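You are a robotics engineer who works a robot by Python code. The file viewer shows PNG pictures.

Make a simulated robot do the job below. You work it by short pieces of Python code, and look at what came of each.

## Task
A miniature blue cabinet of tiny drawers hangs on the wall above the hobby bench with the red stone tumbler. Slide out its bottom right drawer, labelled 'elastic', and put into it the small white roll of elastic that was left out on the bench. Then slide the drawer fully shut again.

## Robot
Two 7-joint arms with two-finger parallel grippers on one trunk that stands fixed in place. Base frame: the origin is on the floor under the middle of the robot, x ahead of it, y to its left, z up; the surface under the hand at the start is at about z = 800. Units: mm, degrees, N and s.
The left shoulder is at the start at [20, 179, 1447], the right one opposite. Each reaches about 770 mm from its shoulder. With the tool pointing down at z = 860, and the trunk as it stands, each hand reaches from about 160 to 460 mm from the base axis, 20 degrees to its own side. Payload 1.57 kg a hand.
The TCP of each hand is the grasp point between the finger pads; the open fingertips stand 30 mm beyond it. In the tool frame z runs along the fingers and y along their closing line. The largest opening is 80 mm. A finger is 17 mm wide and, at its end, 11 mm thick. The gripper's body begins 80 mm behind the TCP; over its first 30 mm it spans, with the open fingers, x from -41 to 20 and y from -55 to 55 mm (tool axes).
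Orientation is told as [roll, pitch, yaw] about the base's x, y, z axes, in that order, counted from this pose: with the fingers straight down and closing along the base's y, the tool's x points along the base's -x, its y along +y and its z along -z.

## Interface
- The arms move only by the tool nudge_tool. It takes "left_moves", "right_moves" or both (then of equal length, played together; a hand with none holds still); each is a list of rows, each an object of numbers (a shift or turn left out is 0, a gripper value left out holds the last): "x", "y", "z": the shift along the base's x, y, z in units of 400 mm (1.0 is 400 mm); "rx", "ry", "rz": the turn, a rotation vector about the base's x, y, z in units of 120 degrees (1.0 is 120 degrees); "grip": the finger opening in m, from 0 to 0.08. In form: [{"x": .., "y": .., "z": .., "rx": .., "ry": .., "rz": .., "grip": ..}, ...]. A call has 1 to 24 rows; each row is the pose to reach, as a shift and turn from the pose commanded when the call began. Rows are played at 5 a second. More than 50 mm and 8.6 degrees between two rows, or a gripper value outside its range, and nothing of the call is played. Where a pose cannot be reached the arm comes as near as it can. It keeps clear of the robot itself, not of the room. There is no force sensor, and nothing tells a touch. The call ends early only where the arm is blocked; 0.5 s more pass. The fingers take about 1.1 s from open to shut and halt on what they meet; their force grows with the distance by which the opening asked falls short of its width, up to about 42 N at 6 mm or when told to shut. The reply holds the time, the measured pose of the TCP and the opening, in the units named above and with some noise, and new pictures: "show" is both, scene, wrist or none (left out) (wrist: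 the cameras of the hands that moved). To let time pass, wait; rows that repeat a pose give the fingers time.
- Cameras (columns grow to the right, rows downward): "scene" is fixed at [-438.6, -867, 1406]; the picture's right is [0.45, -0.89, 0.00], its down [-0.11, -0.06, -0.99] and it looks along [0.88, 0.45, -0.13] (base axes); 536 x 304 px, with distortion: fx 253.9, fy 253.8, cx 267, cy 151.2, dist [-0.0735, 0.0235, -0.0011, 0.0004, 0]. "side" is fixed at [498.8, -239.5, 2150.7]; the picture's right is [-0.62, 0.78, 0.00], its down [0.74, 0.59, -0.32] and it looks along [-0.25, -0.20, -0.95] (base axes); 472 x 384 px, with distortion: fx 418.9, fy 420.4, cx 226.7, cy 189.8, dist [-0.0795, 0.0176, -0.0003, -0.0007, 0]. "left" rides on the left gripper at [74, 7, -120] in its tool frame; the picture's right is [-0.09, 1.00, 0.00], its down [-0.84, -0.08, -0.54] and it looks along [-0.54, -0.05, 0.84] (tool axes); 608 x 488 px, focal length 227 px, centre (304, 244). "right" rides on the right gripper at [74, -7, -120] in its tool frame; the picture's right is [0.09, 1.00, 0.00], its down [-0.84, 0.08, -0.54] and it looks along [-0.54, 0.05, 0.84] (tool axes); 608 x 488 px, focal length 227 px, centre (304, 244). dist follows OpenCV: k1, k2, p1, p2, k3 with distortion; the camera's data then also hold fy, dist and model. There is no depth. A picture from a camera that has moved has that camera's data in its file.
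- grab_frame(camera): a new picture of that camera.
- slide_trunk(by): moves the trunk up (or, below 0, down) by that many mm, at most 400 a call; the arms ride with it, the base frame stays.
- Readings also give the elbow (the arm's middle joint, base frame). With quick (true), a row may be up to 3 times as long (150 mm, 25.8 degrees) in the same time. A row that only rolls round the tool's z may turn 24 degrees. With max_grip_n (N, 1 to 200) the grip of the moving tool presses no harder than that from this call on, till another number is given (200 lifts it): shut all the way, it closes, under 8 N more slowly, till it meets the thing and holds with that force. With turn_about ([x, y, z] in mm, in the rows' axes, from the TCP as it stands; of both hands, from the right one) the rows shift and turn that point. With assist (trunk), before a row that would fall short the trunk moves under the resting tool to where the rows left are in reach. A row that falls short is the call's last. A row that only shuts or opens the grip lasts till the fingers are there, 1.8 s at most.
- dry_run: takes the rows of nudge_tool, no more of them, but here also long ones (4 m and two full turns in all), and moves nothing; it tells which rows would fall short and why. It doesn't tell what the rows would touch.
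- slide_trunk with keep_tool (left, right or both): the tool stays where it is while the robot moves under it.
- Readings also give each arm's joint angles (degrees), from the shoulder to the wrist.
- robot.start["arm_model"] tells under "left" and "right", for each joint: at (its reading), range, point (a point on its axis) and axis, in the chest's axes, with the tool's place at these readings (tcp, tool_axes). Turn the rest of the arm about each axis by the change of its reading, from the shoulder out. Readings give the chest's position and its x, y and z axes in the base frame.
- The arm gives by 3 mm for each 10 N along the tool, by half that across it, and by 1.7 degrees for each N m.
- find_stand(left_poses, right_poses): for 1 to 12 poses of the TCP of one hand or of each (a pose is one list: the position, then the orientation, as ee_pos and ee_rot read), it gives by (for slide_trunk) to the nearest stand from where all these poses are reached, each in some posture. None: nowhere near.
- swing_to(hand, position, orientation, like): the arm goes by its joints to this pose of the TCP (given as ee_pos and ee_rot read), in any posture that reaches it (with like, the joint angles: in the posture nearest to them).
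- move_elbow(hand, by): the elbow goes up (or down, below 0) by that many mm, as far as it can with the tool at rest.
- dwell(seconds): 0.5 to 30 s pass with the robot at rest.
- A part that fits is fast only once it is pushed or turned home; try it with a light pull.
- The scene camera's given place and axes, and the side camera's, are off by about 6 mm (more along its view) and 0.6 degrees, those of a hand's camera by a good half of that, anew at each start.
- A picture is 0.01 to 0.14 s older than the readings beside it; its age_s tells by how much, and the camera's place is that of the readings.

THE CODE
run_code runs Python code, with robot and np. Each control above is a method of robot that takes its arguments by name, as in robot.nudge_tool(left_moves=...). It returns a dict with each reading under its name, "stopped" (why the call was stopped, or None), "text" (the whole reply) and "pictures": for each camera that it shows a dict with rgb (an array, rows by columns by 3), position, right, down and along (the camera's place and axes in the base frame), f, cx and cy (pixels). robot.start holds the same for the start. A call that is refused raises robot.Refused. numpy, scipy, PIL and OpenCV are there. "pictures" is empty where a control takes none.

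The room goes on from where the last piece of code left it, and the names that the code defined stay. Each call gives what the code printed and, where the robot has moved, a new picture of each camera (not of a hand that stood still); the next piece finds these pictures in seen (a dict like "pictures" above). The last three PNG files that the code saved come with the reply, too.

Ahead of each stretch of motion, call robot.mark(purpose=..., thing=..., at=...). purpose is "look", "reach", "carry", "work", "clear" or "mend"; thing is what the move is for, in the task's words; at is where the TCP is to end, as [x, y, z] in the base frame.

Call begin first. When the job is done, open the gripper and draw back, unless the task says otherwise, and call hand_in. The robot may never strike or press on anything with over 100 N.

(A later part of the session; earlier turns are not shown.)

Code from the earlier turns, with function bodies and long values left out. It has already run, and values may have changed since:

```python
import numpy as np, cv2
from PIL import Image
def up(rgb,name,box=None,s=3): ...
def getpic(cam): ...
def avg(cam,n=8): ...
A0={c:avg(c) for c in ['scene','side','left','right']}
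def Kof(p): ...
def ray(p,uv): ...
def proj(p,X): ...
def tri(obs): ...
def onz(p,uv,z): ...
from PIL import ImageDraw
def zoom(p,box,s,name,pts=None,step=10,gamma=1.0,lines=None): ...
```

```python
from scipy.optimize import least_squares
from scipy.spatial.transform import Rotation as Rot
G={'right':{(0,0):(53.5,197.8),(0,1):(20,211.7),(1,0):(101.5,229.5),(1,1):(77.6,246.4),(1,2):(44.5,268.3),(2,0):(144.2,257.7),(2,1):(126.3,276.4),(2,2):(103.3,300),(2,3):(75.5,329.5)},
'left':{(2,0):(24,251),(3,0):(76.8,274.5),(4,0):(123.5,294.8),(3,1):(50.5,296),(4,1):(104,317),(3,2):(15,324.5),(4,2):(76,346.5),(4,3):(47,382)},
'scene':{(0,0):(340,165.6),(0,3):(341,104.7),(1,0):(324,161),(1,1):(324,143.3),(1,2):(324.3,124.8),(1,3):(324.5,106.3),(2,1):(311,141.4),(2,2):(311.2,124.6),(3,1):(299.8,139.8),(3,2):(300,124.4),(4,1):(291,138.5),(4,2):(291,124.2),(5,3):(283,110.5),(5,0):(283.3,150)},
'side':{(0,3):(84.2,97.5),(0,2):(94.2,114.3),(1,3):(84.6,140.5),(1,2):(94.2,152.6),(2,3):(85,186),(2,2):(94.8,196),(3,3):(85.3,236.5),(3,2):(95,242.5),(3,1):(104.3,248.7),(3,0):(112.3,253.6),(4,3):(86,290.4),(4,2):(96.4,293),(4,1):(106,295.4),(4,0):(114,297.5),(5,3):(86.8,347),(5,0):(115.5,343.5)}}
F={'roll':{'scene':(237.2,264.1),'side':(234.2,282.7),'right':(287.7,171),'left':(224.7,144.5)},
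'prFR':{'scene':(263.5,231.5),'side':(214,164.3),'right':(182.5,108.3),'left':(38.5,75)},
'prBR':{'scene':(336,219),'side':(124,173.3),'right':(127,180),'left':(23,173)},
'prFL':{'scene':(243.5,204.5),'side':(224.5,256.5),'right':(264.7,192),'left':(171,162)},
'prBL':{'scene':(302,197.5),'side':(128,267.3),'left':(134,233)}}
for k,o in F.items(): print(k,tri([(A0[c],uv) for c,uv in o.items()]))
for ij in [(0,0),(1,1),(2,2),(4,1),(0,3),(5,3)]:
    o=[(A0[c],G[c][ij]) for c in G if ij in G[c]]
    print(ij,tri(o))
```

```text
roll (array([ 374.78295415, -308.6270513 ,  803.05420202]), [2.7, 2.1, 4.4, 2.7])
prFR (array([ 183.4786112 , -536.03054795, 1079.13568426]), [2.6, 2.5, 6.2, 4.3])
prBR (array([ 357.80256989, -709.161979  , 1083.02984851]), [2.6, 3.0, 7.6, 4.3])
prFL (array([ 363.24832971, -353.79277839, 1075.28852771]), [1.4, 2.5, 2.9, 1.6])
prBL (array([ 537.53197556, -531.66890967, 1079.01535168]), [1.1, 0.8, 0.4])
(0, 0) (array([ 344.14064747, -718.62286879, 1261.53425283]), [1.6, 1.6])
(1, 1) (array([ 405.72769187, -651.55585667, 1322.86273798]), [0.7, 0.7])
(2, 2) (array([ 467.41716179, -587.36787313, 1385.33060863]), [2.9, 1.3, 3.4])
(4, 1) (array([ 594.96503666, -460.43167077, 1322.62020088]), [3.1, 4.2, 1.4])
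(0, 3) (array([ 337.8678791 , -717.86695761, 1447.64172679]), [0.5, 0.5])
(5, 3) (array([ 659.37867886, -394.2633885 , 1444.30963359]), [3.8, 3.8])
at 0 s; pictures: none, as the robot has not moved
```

```python
cams=['scene','side','left','right']
def adj(p,d):
    q=dict(p); R=Rot.from_rotvec(np.radians(d[3:6])).as_matrix()
    q['position']=np.array(p['position'])+d[:3]
    for k in ['right','down','along']: q[k]=R@np.array(p[k])
    return q
fk=list(F)
def unpack(x):
    C={c:adj(A0[c],x[6*i:6*i+6]) for i,c in enumerate(cams)}
    O=x[24:27];th,pw,ph=x[27:30]
    return C,O,th,pw,ph,x[30:].reshape(-1,3)
def res(x):
    C,O,th,pw,ph,Xs=unpack(x);r=[]
    u=np.array([np.cos(np.radians(th)),np.sin(np.radians(th)),0])
    for c in cams:
        ij=np.array(list(G[c].keys()),float);uv=np.array(list(G[c].values()))
        X=O+ij[:,:1]*pw*u+ij[:,1:]*ph*np.array([0,0,1])
        r+=list(((proj(C[c],X)-uv)/0.5).ravel())
    for k,X in zip(fk,Xs):
        for c,uv in F[k].items(): r+=list((proj(C[c],X)[0]-uv)/(0.3 if k=='roll' else 1.2))
    for i,c in enumerate(cams):
        s=(4,0.4) if i<2 else (2.2,0.25)
        r+=list(x[6*i:6*i+3]/s[0])+list(x[6*i+3:6*i+6]/s[1])
    return np.array(r)
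x0=np.r_[np.zeros(24),344,-718,1261,45,90,62,np.ravel([tri([(A0[c],uv) for c,uv in F[k].items()])[0] for k in fk])]
s=least_squares(res,x0)
np.set_printoptions(precision=2,suppress=True)
C0,O,th,pw,ph,Xs=unpack(s.x)
print(s.x[:24].reshape(4,6));print(O,th,pw,ph);print(dict(zip(fk,Xs)));print(np.sqrt(np.mean(s.fun**2)))
cov=np.linalg.inv(s.jac.T@s.jac);print(np.sqrt(np.diag(cov))[24:33])
U=np.array([np.cos(np.radians(th)),np.sin(np.radians(th)),0]);N=np.array([-U[1],U[0],0]);Z=np.array([0,0,1.])
def cab(X): X=np.array(X)-O; return np.array([X@U,X@N,X[...,2]+O[2]]).T
def W(u,n,z): return np.array([O[0],O[1],0])+u*U+n*N+z*Z
for k,X in zip(fk,Xs): print(k,cab(X))
print('base',cab([0,0,0]))
def onplane(p,uv,n=0):
    o,v=ray(p,uv);t=(n-(o-O)@N)/(v@N);return o+t*v
for nm,uv in dict(tabroot_r=(62.5,215),tabroot_l=(77,224),lab1=(37,215.5),lab2=(46,210.5),lab3=(80.5,233),lab4=(74.5,237.5),f1=(25.5,211.5),f2=(54,200),f3=(99.5,229.5),f4=(77.5,243.3)).items(): print(nm,cab(onplane(C0['right'],uv)))
for z in [1280,1285,1290]:
  print(z,[cab(onz(C0['side'],uv,z)) for uv in [(107.3,146),(117.5,145),(117.7,156.3),(107.5,157)]])
print('back', cab(onz(C0['scene'],(375,104.5),O[2]+3*ph)), cab(onplane(C0['scene'],(375,104.5),-140)))
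```

```text
[[ 0.9   3.08 -1.93  0.79  0.1  -0.37]
 [ 0.02  0.39  3.95  0.18 -0.26  0.25]
 [ 1.86 -1.79 -3.84  0.22 -0.31  0.4 ]
 [-2.14  0.74  3.23  0.07 -0.17 -0.13]]
[ 341.96 -718.56 1262.52] 45.01325189405011 91.56859659387204 60.89902968291286
{'roll': array([ 379.32, -304.51,  806.24]), 'prFR': array([ 188.4 , -533.47, 1078.9 ]), 'prBR': array([ 363.53, -708.07, 1079.1 ]), 'prFL': array([ 367.73, -350.85, 1075.37]), 'prBL': array([ 544.31, -527.98, 1077.21])}
0.9022415644867818
[2.27 2.6  2.6  0.19 0.39 0.32 2.57 2.33 4.51]
roll [319.26 266.28 806.24]
prFR [  22.35  239.45 1078.9 ]
prBR [  22.66   -7.84 1079.1 ]
prFL [ 278.29  241.72 1075.37]
prBL [ 277.84   -8.39 1077.21]
base [266.47 749.83   0.  ]
tabroot_r [  33.5     0.   1283.57]
tabroot_l [  58.42    0.   1282.97]
lab1 [  16.76   -0.   1312.26]
lab2 [  15.28    0.   1294.32]
lab3 [  74.64    0.   1295.57]
lab4 [  75.83    0.   1310.39]
f1 [   4.04    0.   1317.19]
f2 [   4.41    0.   1265.96]
f3 [  87.15   -0.   1265.02]
f4 [  86.5    -0.   1317.31]
1280 [array([  28.77,   -0.3 , 1280.  ]), array([  29.02,   23.25, 1280.  ]), array([  57.1 ,   22.94, 1280.  ]), array([  56.12,   -0.36, 1280.  ])]
1285 [array([  31.18,    1.01, 1285.  ]), array([  31.43,   24.42, 1285.  ]), array([  59.35,   24.12, 1285.  ]), array([  58.37,    0.94, 1285.  ])]
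1290 [array([  33.59,    2.31, 1290.  ]), array([  33.84,   25.59, 1290.  ]), array([  61.59,   25.29, 1290.  ]), array([  60.62,    2.25, 1290.  ])]
back [ -49.57  -84.28 1445.21] [  13.62 -140.   1449.52]
at 0 s; pictures: none, as the robot has not moved
```

```python
R0=np.diag([-1.,1,-1])
def Rof(rpy): return Rot.from_euler('xyz',rpy,degrees=True).as_matrix()@R0
def rpyof(R): return Rot.from_matrix(R@R0.T).as_euler('xyz',degrees=True)
YAW=th-90
def Rt(t,yaw=None): return Rof([0,-t,YAW if yaw is None else yaw])
cmd={'p':np.array(robot.start['right_ee_pos'],float),'R':Rof([0,0,0])}
def row(p,R,g=None,base=None):
    b=base or cmd
    d=(np.array(p)-b['p'])/400; r=np.degrees(Rot.from_matrix(R@b['R'].T).as_rotvec())/120
    o=dict(x=d[0],y=d[1],z=d[2],rx=r[0],ry=r[1],rz=r[2])
    o={k:float(v) for k,v in o.items()}
    if g is not None: o['grip']=float(g)/1000
    return o
def tcp_from_tip(tip,R): return np.array(tip)-30*R[:,2]
for t in [45,60,75]:
    R=Rt(t)
    ps=[tcp_from_tip(W(45.8,n,1280),R) for n in (70,8,85)]
    r=robot.dry_run(right_moves=[row(p,R) for p in ps]); print(t,r['text'])
for t in [20,30,40]:
    R=Rt(t)
    ps=[tcp_from_tip(W(319,264,803),R),tcp_from_tip(W(46,35,1275),R)]
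    print(t,robot.find_stand(right_poses=[list(map(float,p))+list(map(float,rpyof(R))) for p in ps])['text'])
print(r.keys())
```

```text
45 every row is in reach
60 every row is in reach
75 every row is in reach
20 by: -100.0
30 by: -100.0
40 by: -100.0
dict_keys(['stopped', 'text', 'every row is in reach', 'pictures'])
at 0 s; pictures: scene, side
```

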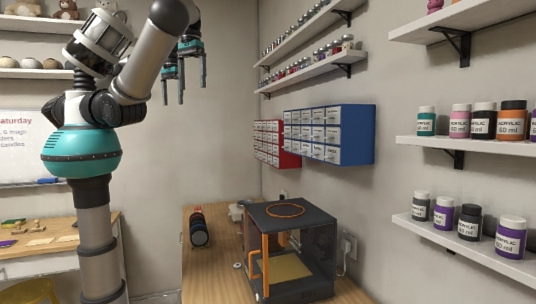

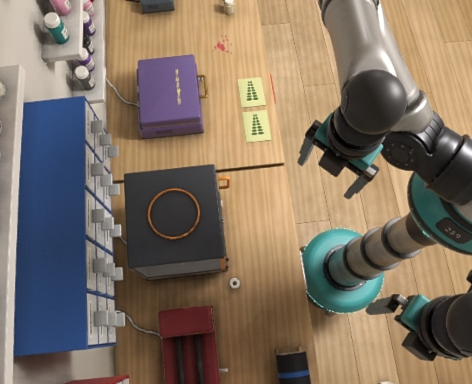

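```python
AM=robot.start['arm_model']['right']
q0=np.array(AM['at']);PT=np.array(AM['point']);AX=np.array(AM['axis']);AX/=np.linalg.norm(AX,axis=1)[:,None];RG=np.array(AM['range'])
def fk_(q,chest=np.array([-0.8,0.3,1446.])):
    R=np.eye(3);t=np.zeros(3);pts=[];axs=[]
    for i in range(7):
        pts.append(R@PT[i]+t+chest);axs.append(R@AX[i])
        Ri=Rot.from_rotvec(AX[i]*np.radians(q[i]-q0[i])).as_matrix()
        t=t+R@(PT[i]-Ri@PT[i]);R=R@Ri
    return R@np.array(AM['tcp'])+t+chest,R@np.array(AM['tool_axes']).T,np.array(pts),np.array(axs)
def ik(q,p,R,chest,it=30):
    q=np.array(q,float)
    for _ in range(it):
        pp,RR,pts,axs=fk_(q,chest)
        e=np.r_[(p-pp)/200,Rot.from_matrix(R@RR.T).as_rotvec()]
        J=np.vstack([np.cross(axs,pp-pts).T/200,axs.T])
        dq=J.T@np.linalg.solve(J@J.T+1e-3*np.eye(6),e)
        q=np.clip(q+np.degrees(dq),RG[:,0],RG[:,1])
    return q,np.linalg.norm(e)
def lerp(p0,R0_,p1,R1,n):
    rv=Rot.from_matrix(R1@R0_.T).as_rotvec()
    return [(p0+(p1-p0)*k/n,Rot.from_rotvec(rv*k/n).as_matrix()@R0_) for k in range(1,n+1)]
q=q0.copy();ch=np.array([-0.8,0.3,1446.])
p,R=cmd['p'],cmd['R']
for (tip,t,dz) in [(W(46,80,1285),60,0),(W(46,8,1280),60,0),(W(46,85,1280),60,0),(W(319,330,1150),30,-120),(W(319,264,803),30,-120),(W(319,330,1150),30,-120),(W(46,100,1380),35,-120),(W(46,35,1275),35,-120)]:
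    R1=Rt(t);p1=tcp_from_tip(tip,R1);c=ch+[0,0,dz]
    for pp,RR in lerp(p,R,p1,R1,15): q,e=ik(q,pp,RR,c,8)
    p,R=p1,R1
    _,_,pts,_=fk_(q,c)
    print(np.round(q),round(e,3),'elbow',cab(pts[3]).round(),'wrist',cab(pts[5]).round())
print(cab(cmd['p']),cab(robot.start['left_ee_pos']))
# tumbler, other things
for nm,o in dict(tum1={'side':(211.5,306),'right':(283,197.5),'left':(230,176)},shelfcorner={'scene':(346,49.5),'side':(20,66)},paintshelf={'scene':(396,136.5),'side':(80,57)}).items():
    X,e=tri([(C0[c],uv) for c,uv in o.items()]);print(nm,cab(X),e)
print('barrel',cab(onz(C0['side'],(277,352),850)),'bench edge',cab(onz(C0['side'],(300,270),800)))
print('bench z',tri([(C0['side'],(283,163.8)),(C0['right'],(253,8))]))
```

```text
[  88.  118.  -97.  117. -149.   46. -108.] 0.0 elbow [-117.  499. 1447.] wrist [  46.  288. 1405.]
[  87.  106.  -97.   98. -144.   40. -113.] 0.0 elbow [ -89.  446. 1446.] wrist [  46.  216. 1400.]
[  88.  119.  -98.  118. -151.   46. -107.] 0.0 elbow [-119.  502. 1446.] wrist [  46.  293. 1400.]
[  78.   64.  -69.  143. -112.  115.  -65.] 0.022 elbow [  85.  326. 1305.] wrist [ 319.  450. 1358.]
[  44.   51.  -93.   95. -160.   66.  -62.] 0.0 elbow [ 106.  363. 1176.] wrist [ 319.  384. 1011.]
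[  79.   64.  -69.  143. -112.  115.  -65.] 0.012 elbow [  84.  326. 1307.] wrist [ 319.  450. 1358.]
[ 101.   85.  -43.   82. -123.  115. -159.] 0.013 elbow [ -21.  377. 1355.] wrist [  46.  238. 1577.]
[  87.   92.  -56.   77. -113.   88. -155.] 0.0 elbow [ -42.  392. 1341.] wrist [  46.  173. 1472.]
[ 235.14  411.56 1542.2 ] [ 479.6   486.25 1506.  ]
tum1 [384.23 185.97 809.82] [2.3, 3.1, 3.2]
shelfcorner [  41.62  -45.03 1620.08] [0.9, 0.9]
paintshelf [-168.18  -43.16 1357.26] [4.6, 4.6]
barrel [537.88 366.81 850.  ] bench edge [302.8  481.68 800.  ]
bench z (array([ -49.22, -424.01,  790.54]), [0.7, 0.7])
at 0 s; pictures: none, as the robot has not moved
```

```python
cmd['g']=80.
def plan(wps,vmax=42,wmax=7.5,nmin=2,rounding=0.0):
    # wps: list of (p,R,g); smooth path from cmd, eased at both ends
    pts=[(cmd['p'],cmd['R'],cmd['g'])]+list(wps)
    Rb=cmd['R']
    V=np.array([np.r_[p/vmax,np.degrees(Rot.from_matrix(R@Rb.T).as_rotvec())/wmax,g] for p,R,g in pts])
    seg=[max(np.linalg.norm(b[:3]-a[:3]),np.linalg.norm(b[3:6]-a[3:6]),1e-3) for a,b in zip(V[:-1],V[1:])]
    S=np.r_[0,np.cumsum(seg)];L=S[-1]
    ss=np.linspace(0,L,801);D=np.array([np.interp(ss,S,V[:,k]) for k in range(7)]).T
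    if rounding>0:
        from scipy.ndimage import gaussian_filter1d
        pad=400;E=np.vstack([2*D[0]-D[pad:0:-1],D,2*D[-1]-D[-2:-pad-2:-1]])
        D=gaussian_filter1d(E,rounding/L*800,axis=0)[pad:-pad]
    n=max(nmin,int(np.ceil(L+1.5)))
    v=np.minimum(1,np.minimum(np.arange(1,n+1),np.arange(n,0,-1))*0.38);s=np.cumsum(v)/v.sum()*L
    while np.max(np.diff(np.r_[0,s]))>1.05:
        n+=1;v=np.minimum(1,np.minimum(np.arange(1,n+1),np.arange(n,0,-1))*0.38);s=np.cumsum(v)/v.sum()*L
    out=[]
    for x in s:
        d=np.array([np.interp(x,ss,D[:,k]) for k in range(7)])
        out.append((d[:3]*vmax,Rot.from_rotvec(np.radians(d[3:6]*wmax)).as_matrix()@Rb,float(np.clip(d[6],0,80))))
    out[-1]=pts[-1]
    return out
last={}
def play(path,**kw):
    global last
    for i in range(0,len(path),24):
        ch=path[i:i+24]
        r=robot.nudge_tool(right_moves=[row(p,R,g) for p,R,g in ch],**kw)
        last=r
        cmd['p'],cmd['R'],cmd['g']=np.array(ch[-1][0]),ch[-1][1],ch[-1][2]
        if r['stopped']: print('STOPPED',r['stopped']);break
    print(r['text'])
    Rm=Rof(r['right_ee_rot']);pm=np.array(r['right_ee_pos'])
    print('tip cab',cab(pm+30*Rm[:,2]),'err',pm-cmd['p'])
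    return r
def dry(path):
    print(len(path),robot.dry_run(right_moves=[row(p,R,g) for p,R,g in path[:24]])['text'])
def mark(purpose,thing,p): robot.mark(purpose=purpose,thing=thing,at=[float(round(v,1)) for v in p])
R60=Rt(60)
pre=tcp_from_tip(W(45.8,65,1281),R60)
path=plan([(pre,R60,48.)])
dry(path)
mark('reach',"drawer labelled 'elastic'",pre)
r=play(path)
```

```text
13 every row is in reach
time_s: 3.0
left_ee_pos: [337.2, -35.7, 1506.0]
left_ee_rot: [-0.1, 0.0, 0.1]
left_grip_width: 79.7
left_joint angles: [127.3, 10.5, -85.6, 79.1, -54.9, 106.2, -104.6]
left_elbow: [253.9, 204.0, 1624.3]
right_ee_pos: [311.3, -620.7, 1296.6]
right_ee_rot: [0.4, -59.8, -45.3]
right_grip_width: 48.2
right_joint angles: [73.4, 115.3, -89.6, 113.2, -151.9, 41.2, -99.6]
right_elbow: [-73.5, -452.0, 1475.7]
right joints allow a turn about the tool's z of: [330.0, -100.0]
trunk travel left (down, up): [-500.0, 70.0]
chest position: [-1.0, 0.0, 1446.8]
chest axes: [[1.0, 0.0, 0.0], [0.0, 1.0, 0.0002], [0.0, -0.0002, 1.0]]
tip cab [  47.61   64.93 1281.51] err [1.31 1.15 0.6 ]
at 3 s; pictures: scene, right, side
```

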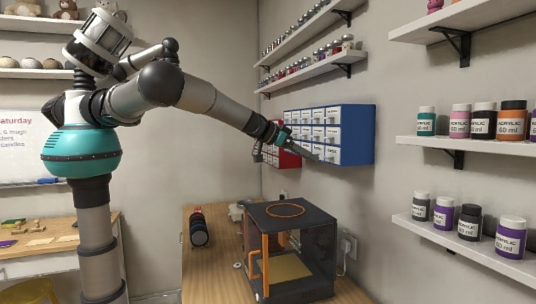

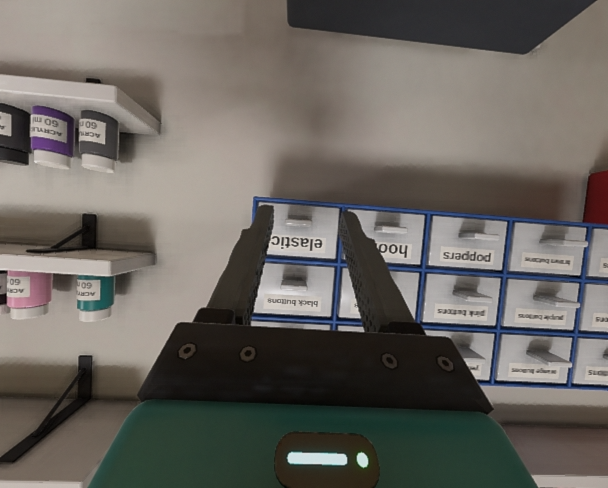

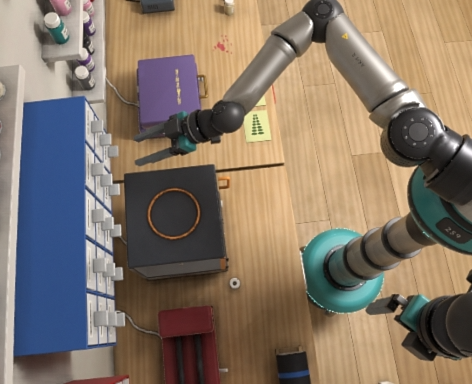

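```python
A1={c:avg(c) for c in ['scene','side','right']}
r=robot.grab_frame(camera='right');print(r.keys());print(r['text'])
print({k:v for k,v in A1['right'].items() if k!='rgb'})
zoom(A1['right'],(235,185,375,305),9,'a.png',gamma=0.8)
zoom(A1['right'],(330,190,608,400),5,'b.png',step=20)
zoom(A1['side'],(95,105,195,185),12,'c.png')
```

```text
dict_keys(['stopped', 'text', 'taken', 'pictures'])
taken
{'position': array([ 207.5, -524.1, 1293.5]), 'right': array([ 0.67,  0.74, -0.08]), 'down': array([0.02, 0.09, 1.  ]), 'along': array([ 0.74, -0.67,  0.05]), 'f': 226.9, 'cx': 304.0, 'cy': 244.0, 'age_s': 0.018}
at 3 s; pictures: a.png, b.png, c.png
```

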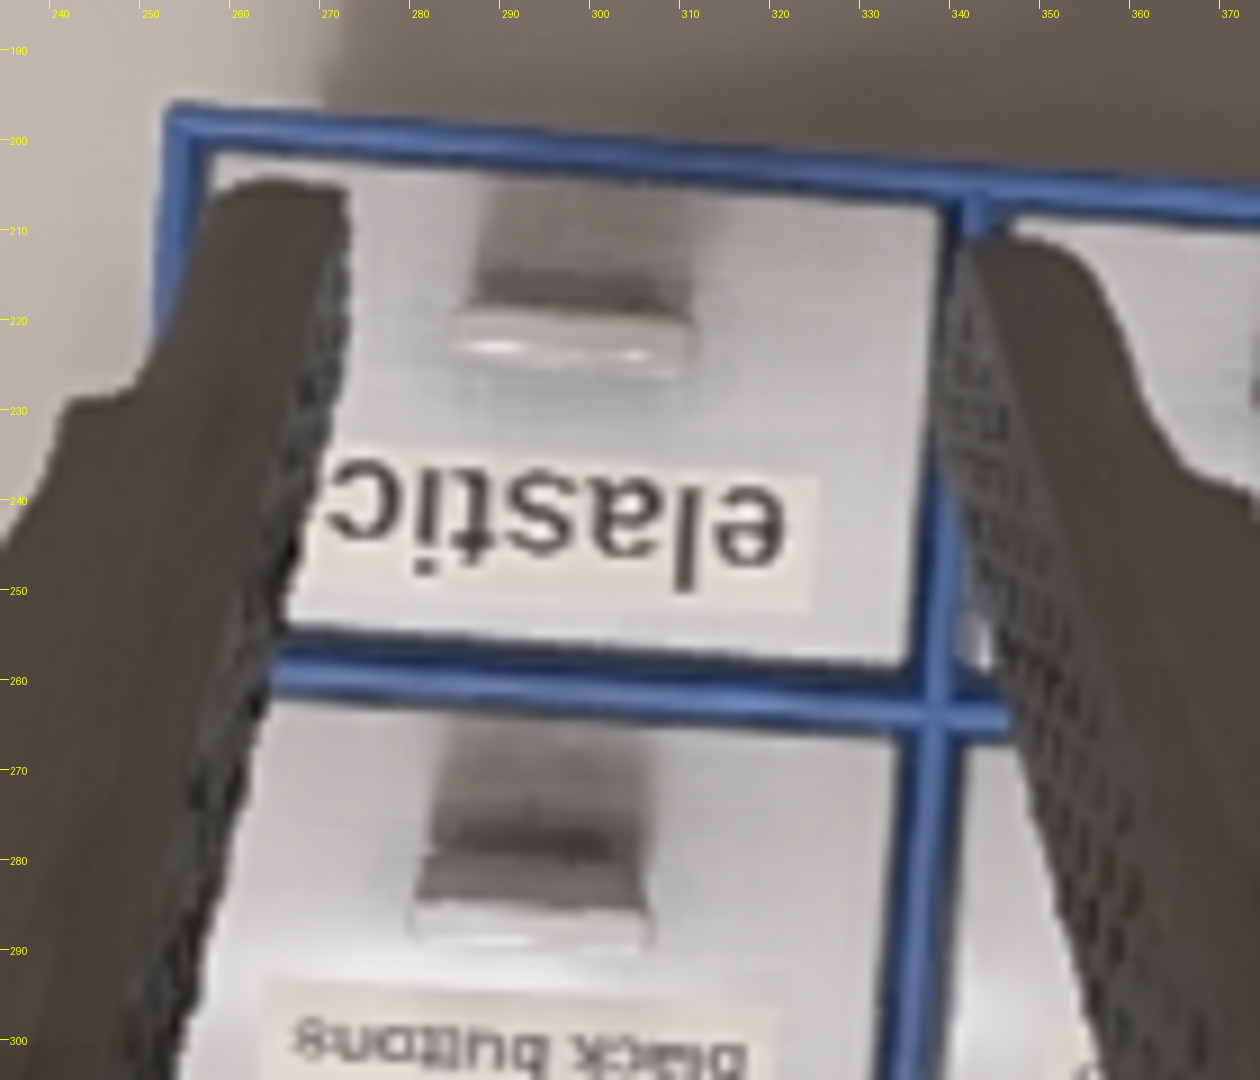

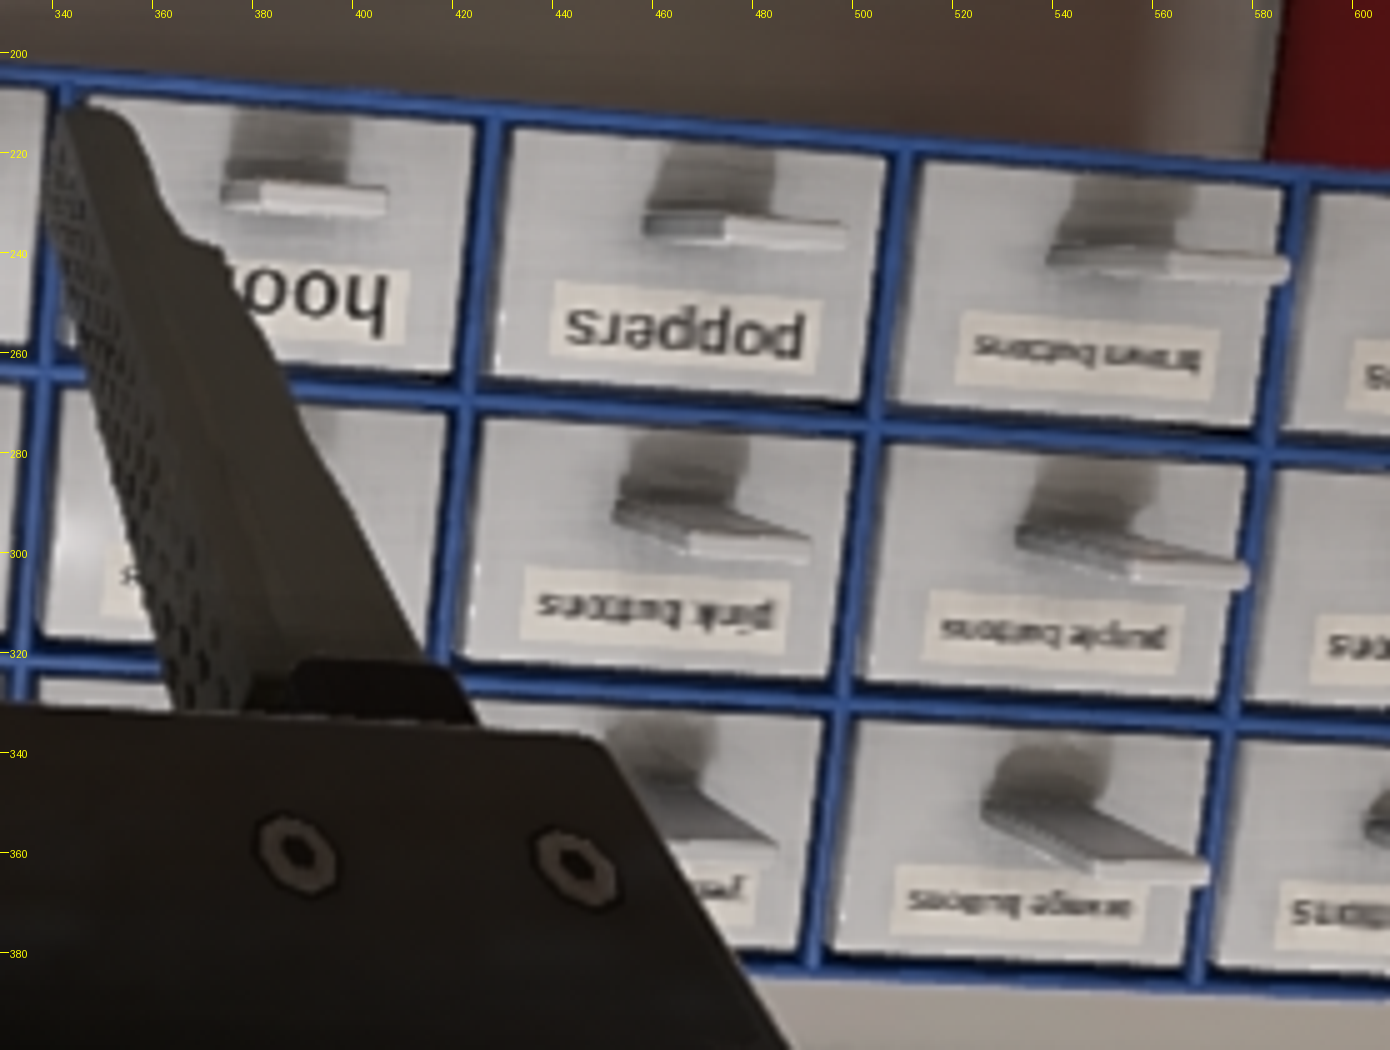

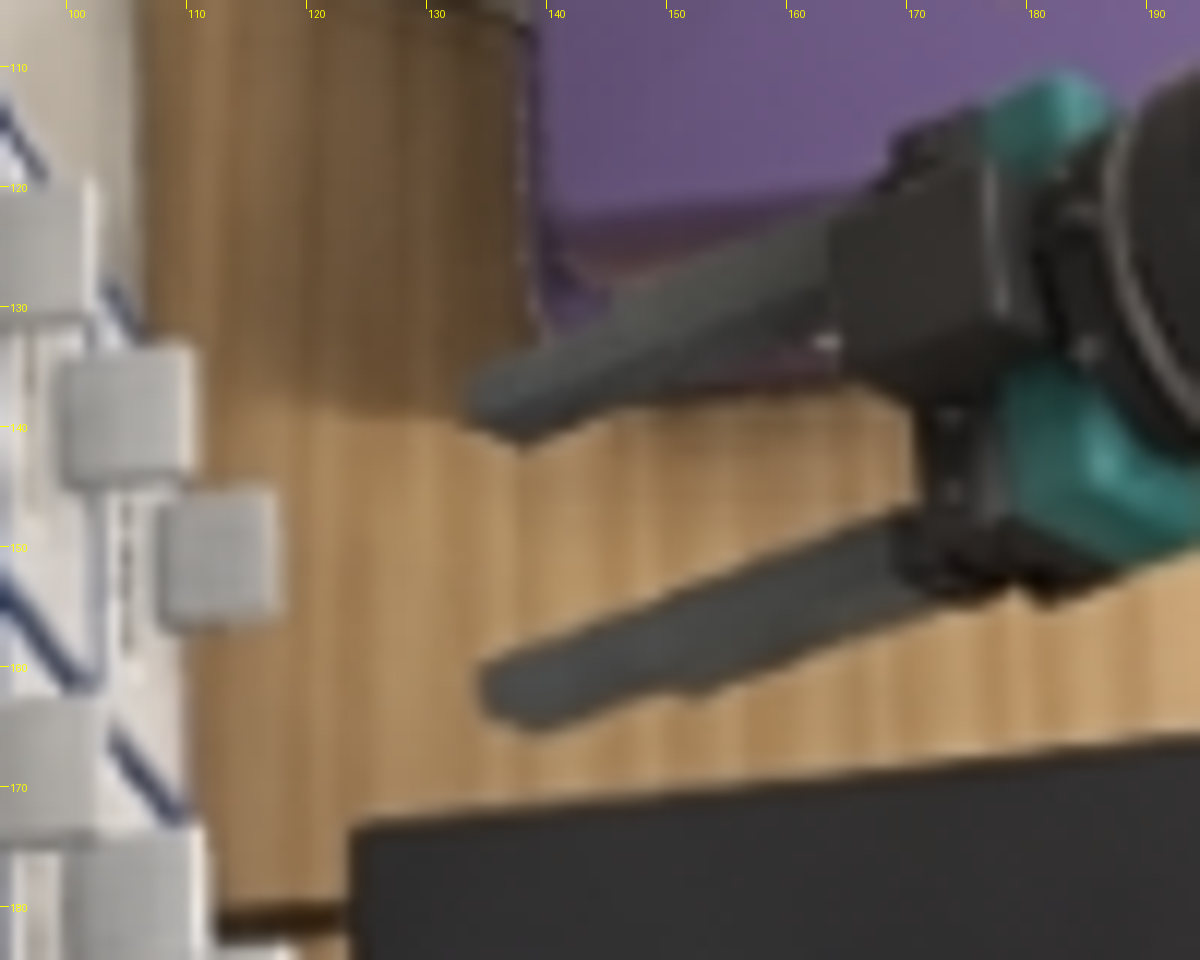

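```python
G1={(0,0):(254.5,197.8),(1,0):(343,204.3),(1,1):(338.4,264),(2,0):(428.3,211.3),(2,1):(423,269.8),(2,2):(417.5,326.6),(3,0):(510.3,218),(3,1):(504.2,275),(3,2):(498,330.6),(3,3):(491.6,384),(4,0):(589.5,224.5),(4,1):(582.5,280),(4,2):(575.7,334),(4,3):(568.6,386.5)}
def adjc(p,d):
    # mount error in the camera's own axes
    q=dict(p);B=np.array([p['right'],p['down'],p['along']],float).T
    q['position']=np.array(p['position'])+B@d[:3]
    B2=B@Rot.from_rotvec(np.radians(d[3:6])).as_matrix()
    q['right'],q['down'],q['along']=B2.T
    return q
p1=np.array(last['right_ee_pos']);R1=Rof(last['right_ee_rot'])
ps0=np.array(robot.start['right_ee_pos']);Rs0=Rof(robot.start['right_ee_rot'])
print('cam in tool',R1.T@(A1['right']['position']-p1),Rs0.T@(A0['right']['position']-ps0))
def unpack2(x):
    C={c:(adj if i<3 else adjc)(A0[c],x[6*i:6*i+6]) for i,c in enumerate(cams)}
    C['right']=adj(C['right'],x[30:36])
    C['r1']=adj(adjc(A1['right'],x[18:24]),x[36:42])
    return C,x[24:27],x[27],x[28],x[29],x[42:].reshape(-1,3)
GG=dict(G);GG['r1']=G1
def res2(x):
    C,O,th,pw,ph,Xs=unpack2(x);r=[]
    u=np.array([np.cos(np.radians(th)),np.sin(np.radians(th)),0])
    for c in GG:
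        ij=np.array(list(GG[c].keys()),float);uv=np.array(list(GG[c].values()))
        X=O+ij[:,:1]*pw*u+ij[:,1:]*ph*np.array([0,0,1])
        r+=list(((proj(C[c],X)-uv)/0.5).ravel())
    for k,X in zip(fk,Xs):
        for c,uv in F[k].items(): r+=list((proj(C[c],X)[0]-uv)/(0.3 if k=='roll' else 1.2))
    for i,c in enumerate(cams):
        s=(4,0.5) if i<2 else (2.2,0.3)
        r+=list(x[6*i:6*i+3]/s[0])+list(x[6*i+3:6*i+6]/s[1])
    for a in (30,36): r+=list(x[a:a+3]/0.7)+list(x[a+3:a+6]/0.15)
    # fingertips
    cm=adjc(A1['right'],x[18:24])
    r+=list(((proj(cm,[p1+R1@[7.5,-24.1,30],p1+R1@[7.5,24.1,30]])-[(273,205.3),(342,210.7)])/[0.7,2]).ravel())
    r+=list(((proj(C['side'],[p1+R1@[0,-29,30],p1+R1@[0,29,30]]).mean(0)-np.array([135.8,150.6]))/1.0).ravel())
    return np.array(r)
x1=np.r_[s.x[:30],np.zeros(12),s.x[30:]]
s2=least_squares(res2,x1)
C1,O,th,pw,ph,Xs=unpack2(s2.x);MD=s2.x[18:24]
print(s2.x[:24].reshape(4,6),s2.x[30:42]);print(O,th,pw,ph);print(dict(zip(fk,Xs)));print(np.sqrt(np.mean(s2.fun**2)),s2.fun[-6:])
cov=np.linalg.inv(s2.jac.T@s2.jac);print(np.sqrt(np.diag(cov))[24:30])
U=np.array([np.cos(np.radians(th)),np.sin(np.radians(th)),0]);N=np.array([-U[1],U[0],0])
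print('tip',cab(p1+30*R1[:,2]))
for n in (22,24):
  print([cab(onplane(C1['r1'],uv,n)) for uv in [(285,218),(311.7,220.3),(311,226.5),(284.5,224)]])
print('poppers root',cab(onplane(C1['r1'],(458,234.5),0))-[2*pw,0,0],[cab(onplane(C1['r1'],(474.5,235.5),n))-[2*pw,0,0] for n in (20,22,24)])
print([cab(onplane(C1['r1'],uv,0)) for uv in [(258,201.3),(339,207.6),(335,258.5)]])
print('back', [cab(onplane(C1['scene'],(375,104.5),n)) for n in (-120,-130)])
for k,X in zip(fk,Xs): print(k,cab(X))
```

```text
cam in tool [  73.94   -4.99 -120.93] [  72.8    -4.79 -120.51]
[[-0.78  2.79 -2.73  0.81  0.16 -0.5 ]
 [-1.81 -4.01  1.38  0.26 -0.27  0.2 ]
 [ 0.31 -4.23 -5.13  0.28 -0.36  0.3 ]
 [-3.85 -0.54 -1.01  0.02 -0.08  0.22]] [-0.37  0.36  0.82  0.16 -0.08 -0.03  0.5   0.2  -0.31  0.06  0.11  0.04]
[ 340.36 -720.61 1260.36] 44.95093051179583 91.29288370617849 61.19797882773499
{'roll': array([ 378.03, -306.75,  804.87]), 'prFR': array([ 186.96, -535.36, 1077.56]), 'prBR': array([ 361.56, -710.12, 1077.43]), 'prFL': array([ 366.4 , -353.44, 1073.92]), 'prBL': array([ 542.45, -530.55, 1075.51])}
0.9019318152224869 [ 1.15  0.11 -2.5   0.12  0.11  0.57]
[1.06 1.13 1.16 0.17 0.26 0.19]
tip [  50.12   65.31 1281.51]
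[array([  33.45,   22.  , 1279.63]), array([  58.32,   22.  , 1279.87]), array([  58.1 ,   22.  , 1285.67]), array([  33.37,   22.  , 1285.19])]
[array([  33.52,   24.  , 1279.76]), array([  58.16,   24.  , 1280.  ]), array([  57.94,   24.  , 1285.74]), array([  33.44,   24.  , 1285.26])]
poppers root [  34.63   -0.   1281.75] [array([  36.38,   20.  , 1282.46]), array([  34.71,   22.  , 1282.56]), array([  33.05,   24.  , 1282.66])]
[array([   4.3 ,   -0.  , 1263.53]), array([  87.29,    0.  , 1263.37]), array([  87.32,    0.  , 1316.23])]
back [array([  -9.32, -120.  , 1446.16]), array([   1.99, -130.  , 1446.91])]
roll [319.05 266.28 804.87]
prFR [  22.32  239.48 1077.56]
prBR [  22.41   -7.55 1077.43]
prFL [ 277.84  241.45 1073.92]
prBL [ 277.3    -8.27 1075.51]
at 3 s; pictures: none, as the robot has not moved
```

```python
YAW=th-90
def tipm(r=None):
    r=r or last
    return np.array(r['right_ee_pos'])+30*Rof(r['right_ee_rot'])[:,2]
def tipc(): return cmd['p']+30*cmd['R'][:,2]
off=tipm()-tipc();print(off)
Rg=Rof([-0.0,-60,YAW])
Rerr=Rof(last['right_ee_rot'])@cmd['R'].T;print(np.degrees(Rot.from_matrix(Rerr).as_rotvec()))
g1=tcp_from_tip(W(45.8,30,1279.5)-off,Rg);g2=tcp_from_tip(W(45.8,8,1279)-off,Rg)
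path=plan([(g1,Rg,44.),(g2,Rg,42.)],vmax=20)
mark('reach',"drawer labelled 'elastic'",g2)
r=play(path)
A2={c:avg(c,4) for c in ['side','right']}
zoom(A2['right'],(235,165,375,285),9,'a.png',gamma=0.8)
zoom(A2['side'],(85,115,165,185),12,'c.png')
```

```text
[1.33 1.23 0.51]
[ 0.28 -0.    0.03]
time_s: 4.3
left_ee_pos: [337.2, -35.6, 1505.9]
left_ee_rot: [-0.1, -0.1, 0.1]
left_grip_width: 79.7
left_joint angles: [127.3, 10.5, -85.6, 79.1, -54.9, 106.2, -104.6]
left_elbow: [253.9, 204.0, 1624.3]
right_ee_pos: [348.9, -665.7, 1294.3]
right_ee_rot: [0.5, -60.0, -45.3]
right_grip_width: 42.5
right_joint angles: [70.4, 106.7, -85.8, 97.4, -145.5, 35.5, -106.5]
right_elbow: [-35.0, -464.1, 1469.0]
right joints allow a turn about the tool's z of: [330.0, -110.0]
trunk travel left (down, up): [-500.0, 70.0]
chest position: [-0.9, 0.1, 1446.8]
chest axes: [[1.0, 0.0, -0.0001], [0.0, 1.0, 0.0001], [0.0001, -0.0001, 1.0]]
tip cab [  44.99    6.85 1279.3 ] err [ 1.46 -0.26  0.81]
at 4 s; pictures: scene, right, side, a.png, c.png
```

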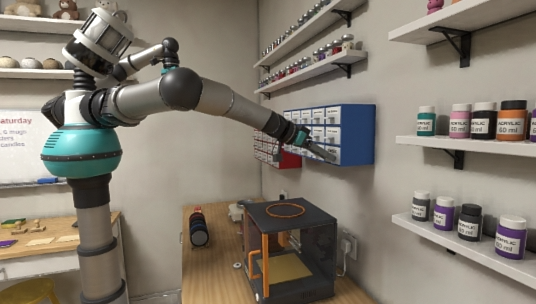

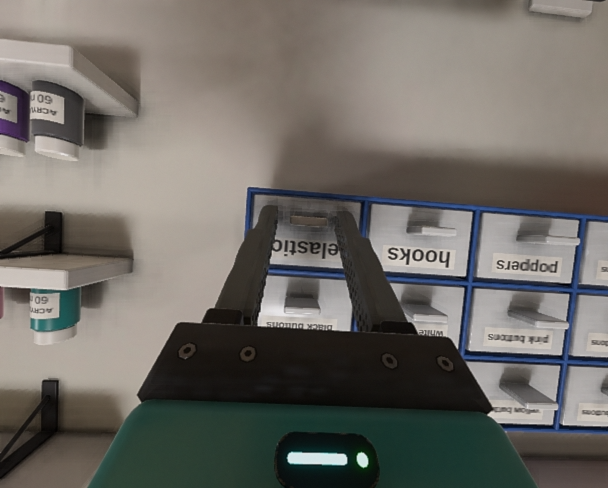

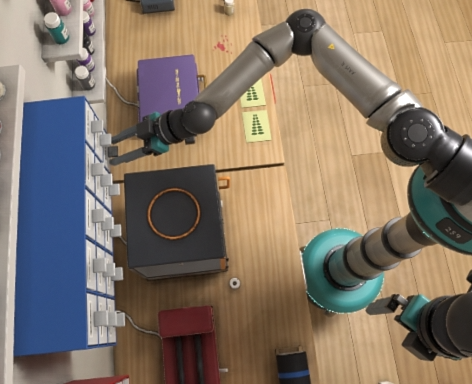

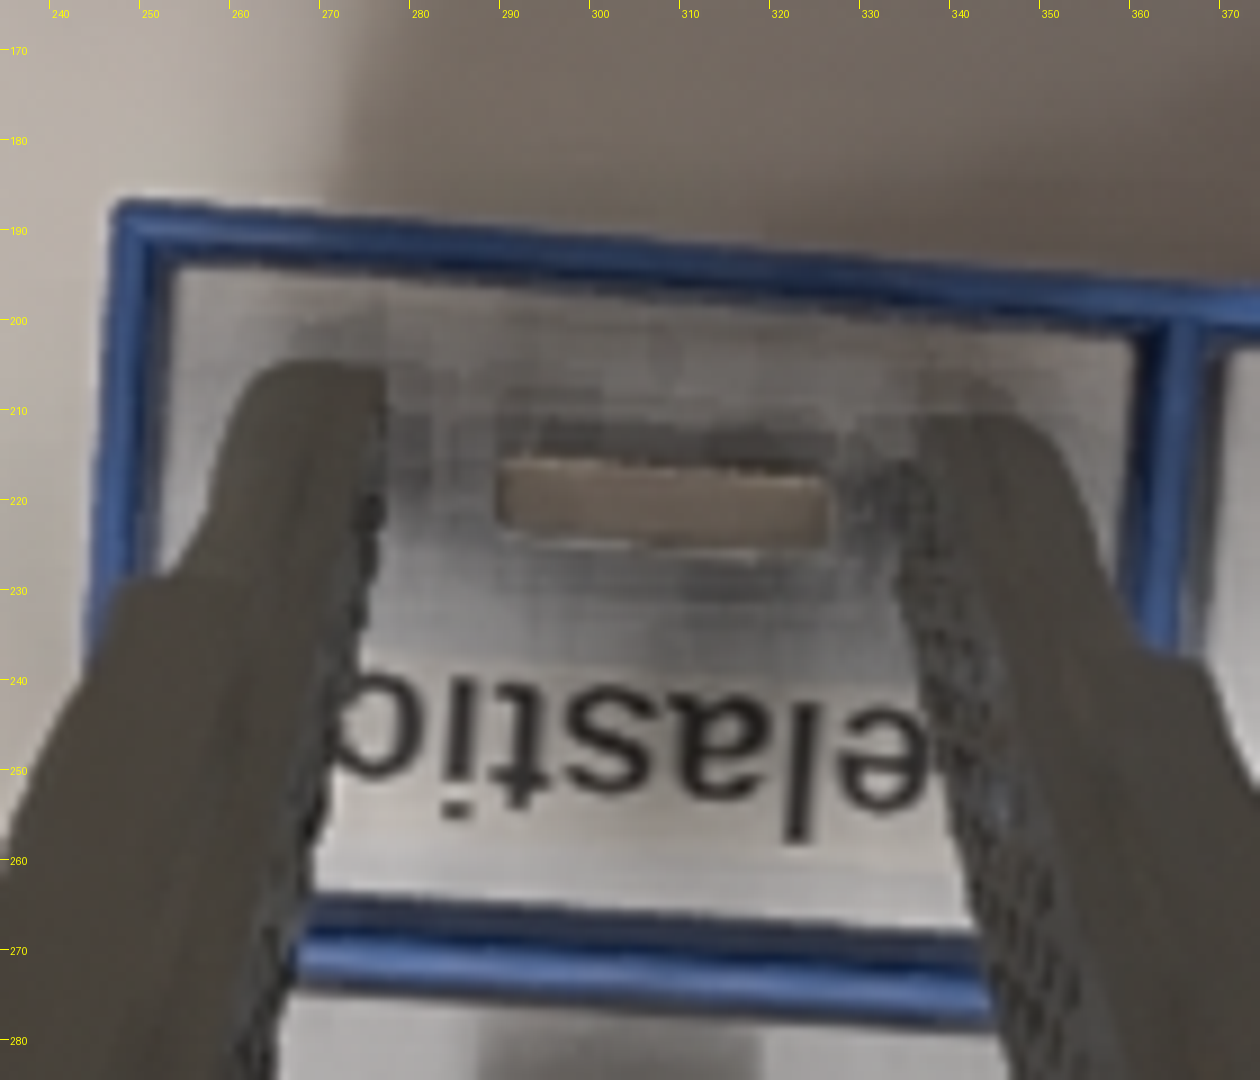

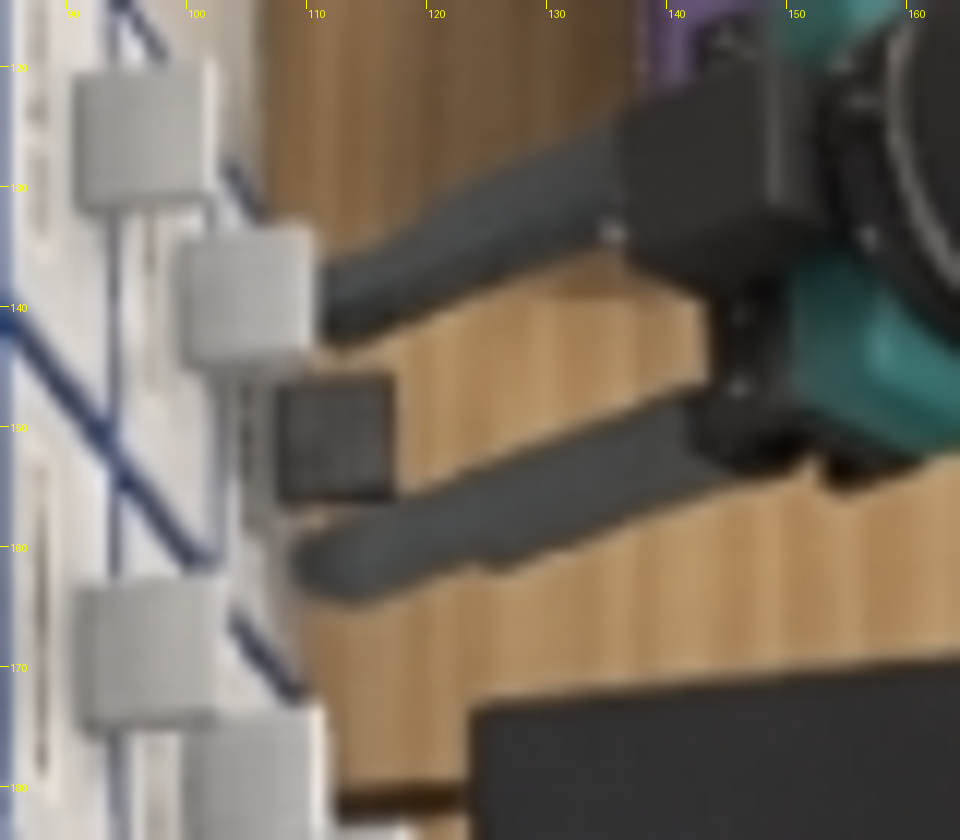

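```python
pg=cmd['p'].copy()
mark('reach',"drawer labelled 'elastic'",pg)
r=play([(pg,Rg,0.)],max_grip_n=15)
if 18<r['right_grip_width']<29:
    pout=pg+78*N+0.6*U
    mark('work',"drawer labelled 'elastic'",pout)
    r=play(plan([(pout,Rg,0.)],vmax=14))
A3={c:avg(c,6) for c in ['scene','side','right']}
zoom(A3['right'],(215,165,395,305),7,'a.png',gamma=0.8)
zoom(A3['side'],(85,110,175,190),12,'b.png')
zoom(A3['scene'],(275,115,365,185),12,'c.png')
```

```text
time_s: 6.1
left_ee_pos: [337.4, -35.4, 1505.9]
left_ee_rot: [-0.1, 0.0, 0.1]
left_grip_width: 79.7
left_joint angles: [127.3, 10.5, -85.6, 79.1, -54.9, 106.2, -104.6]
left_elbow: [253.9, 204.0, 1624.3]
right_ee_pos: [348.0, -665.9, 1295.0]
right_ee_rot: [0.5, -60.0, -45.3]
right_grip_width: 25.6
right_joint angles: [70.3, 106.7, -85.8, 97.5, -145.5, 35.4, -106.4]
right_elbow: [-34.4, -467.6, 1469.5]
right joints allow a turn about the tool's z of: [330.0, -110.0]
trunk travel left (down, up): [-500.0, 70.0]
chest position: [-0.7, 0.3, 1446.8]
chest axes: [[1.0, 0.0, -0.0002], [0.0, 1.0, -0.0001], [0.0002, 0.0001, 1.0]]
tip cab [  44.21    7.34 1280.  ] err [ 0.56 -0.46  1.51]
time_s: 8.0
left_ee_pos: [337.7, -34.6, 1506.9]
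left_ee_rot: [-0.1, 0.0, 0.1]
left_grip_width: 79.7
left_joint angles: [127.0, 10.6, -85.7, 79.7, -55.0, 105.8, -104.4]
left_elbow: [253.2, 207.3, 1627.9]
right_ee_pos: [293.2, -609.7, 1294.8]
right_ee_rot: [0.4, -60.2, -45.3]
right_grip_width: 25.6
right_joint angles: [75.8, 119.0, -93.2, 117.8, -155.2, 41.7, -97.6]
right_elbow: [-92.5, -447.4, 1479.9]
right joints allow a turn about the tool's z of: [340.0, -90.0]
trunk travel left (down, up): [-500.0, 70.0]
chest position: [0.5, 0.8, 1451.7]
chest axes: [[1.0, 0.0, -0.0002], [0.0, 1.0, -0.0004], [0.0002, 0.0004, 1.0]]
tip cab [  45.08   85.78 1279.89] err [0.44 0.11 1.31]
at 8 s; pictures: scene, right, side, a.png, b.png, c.png
```

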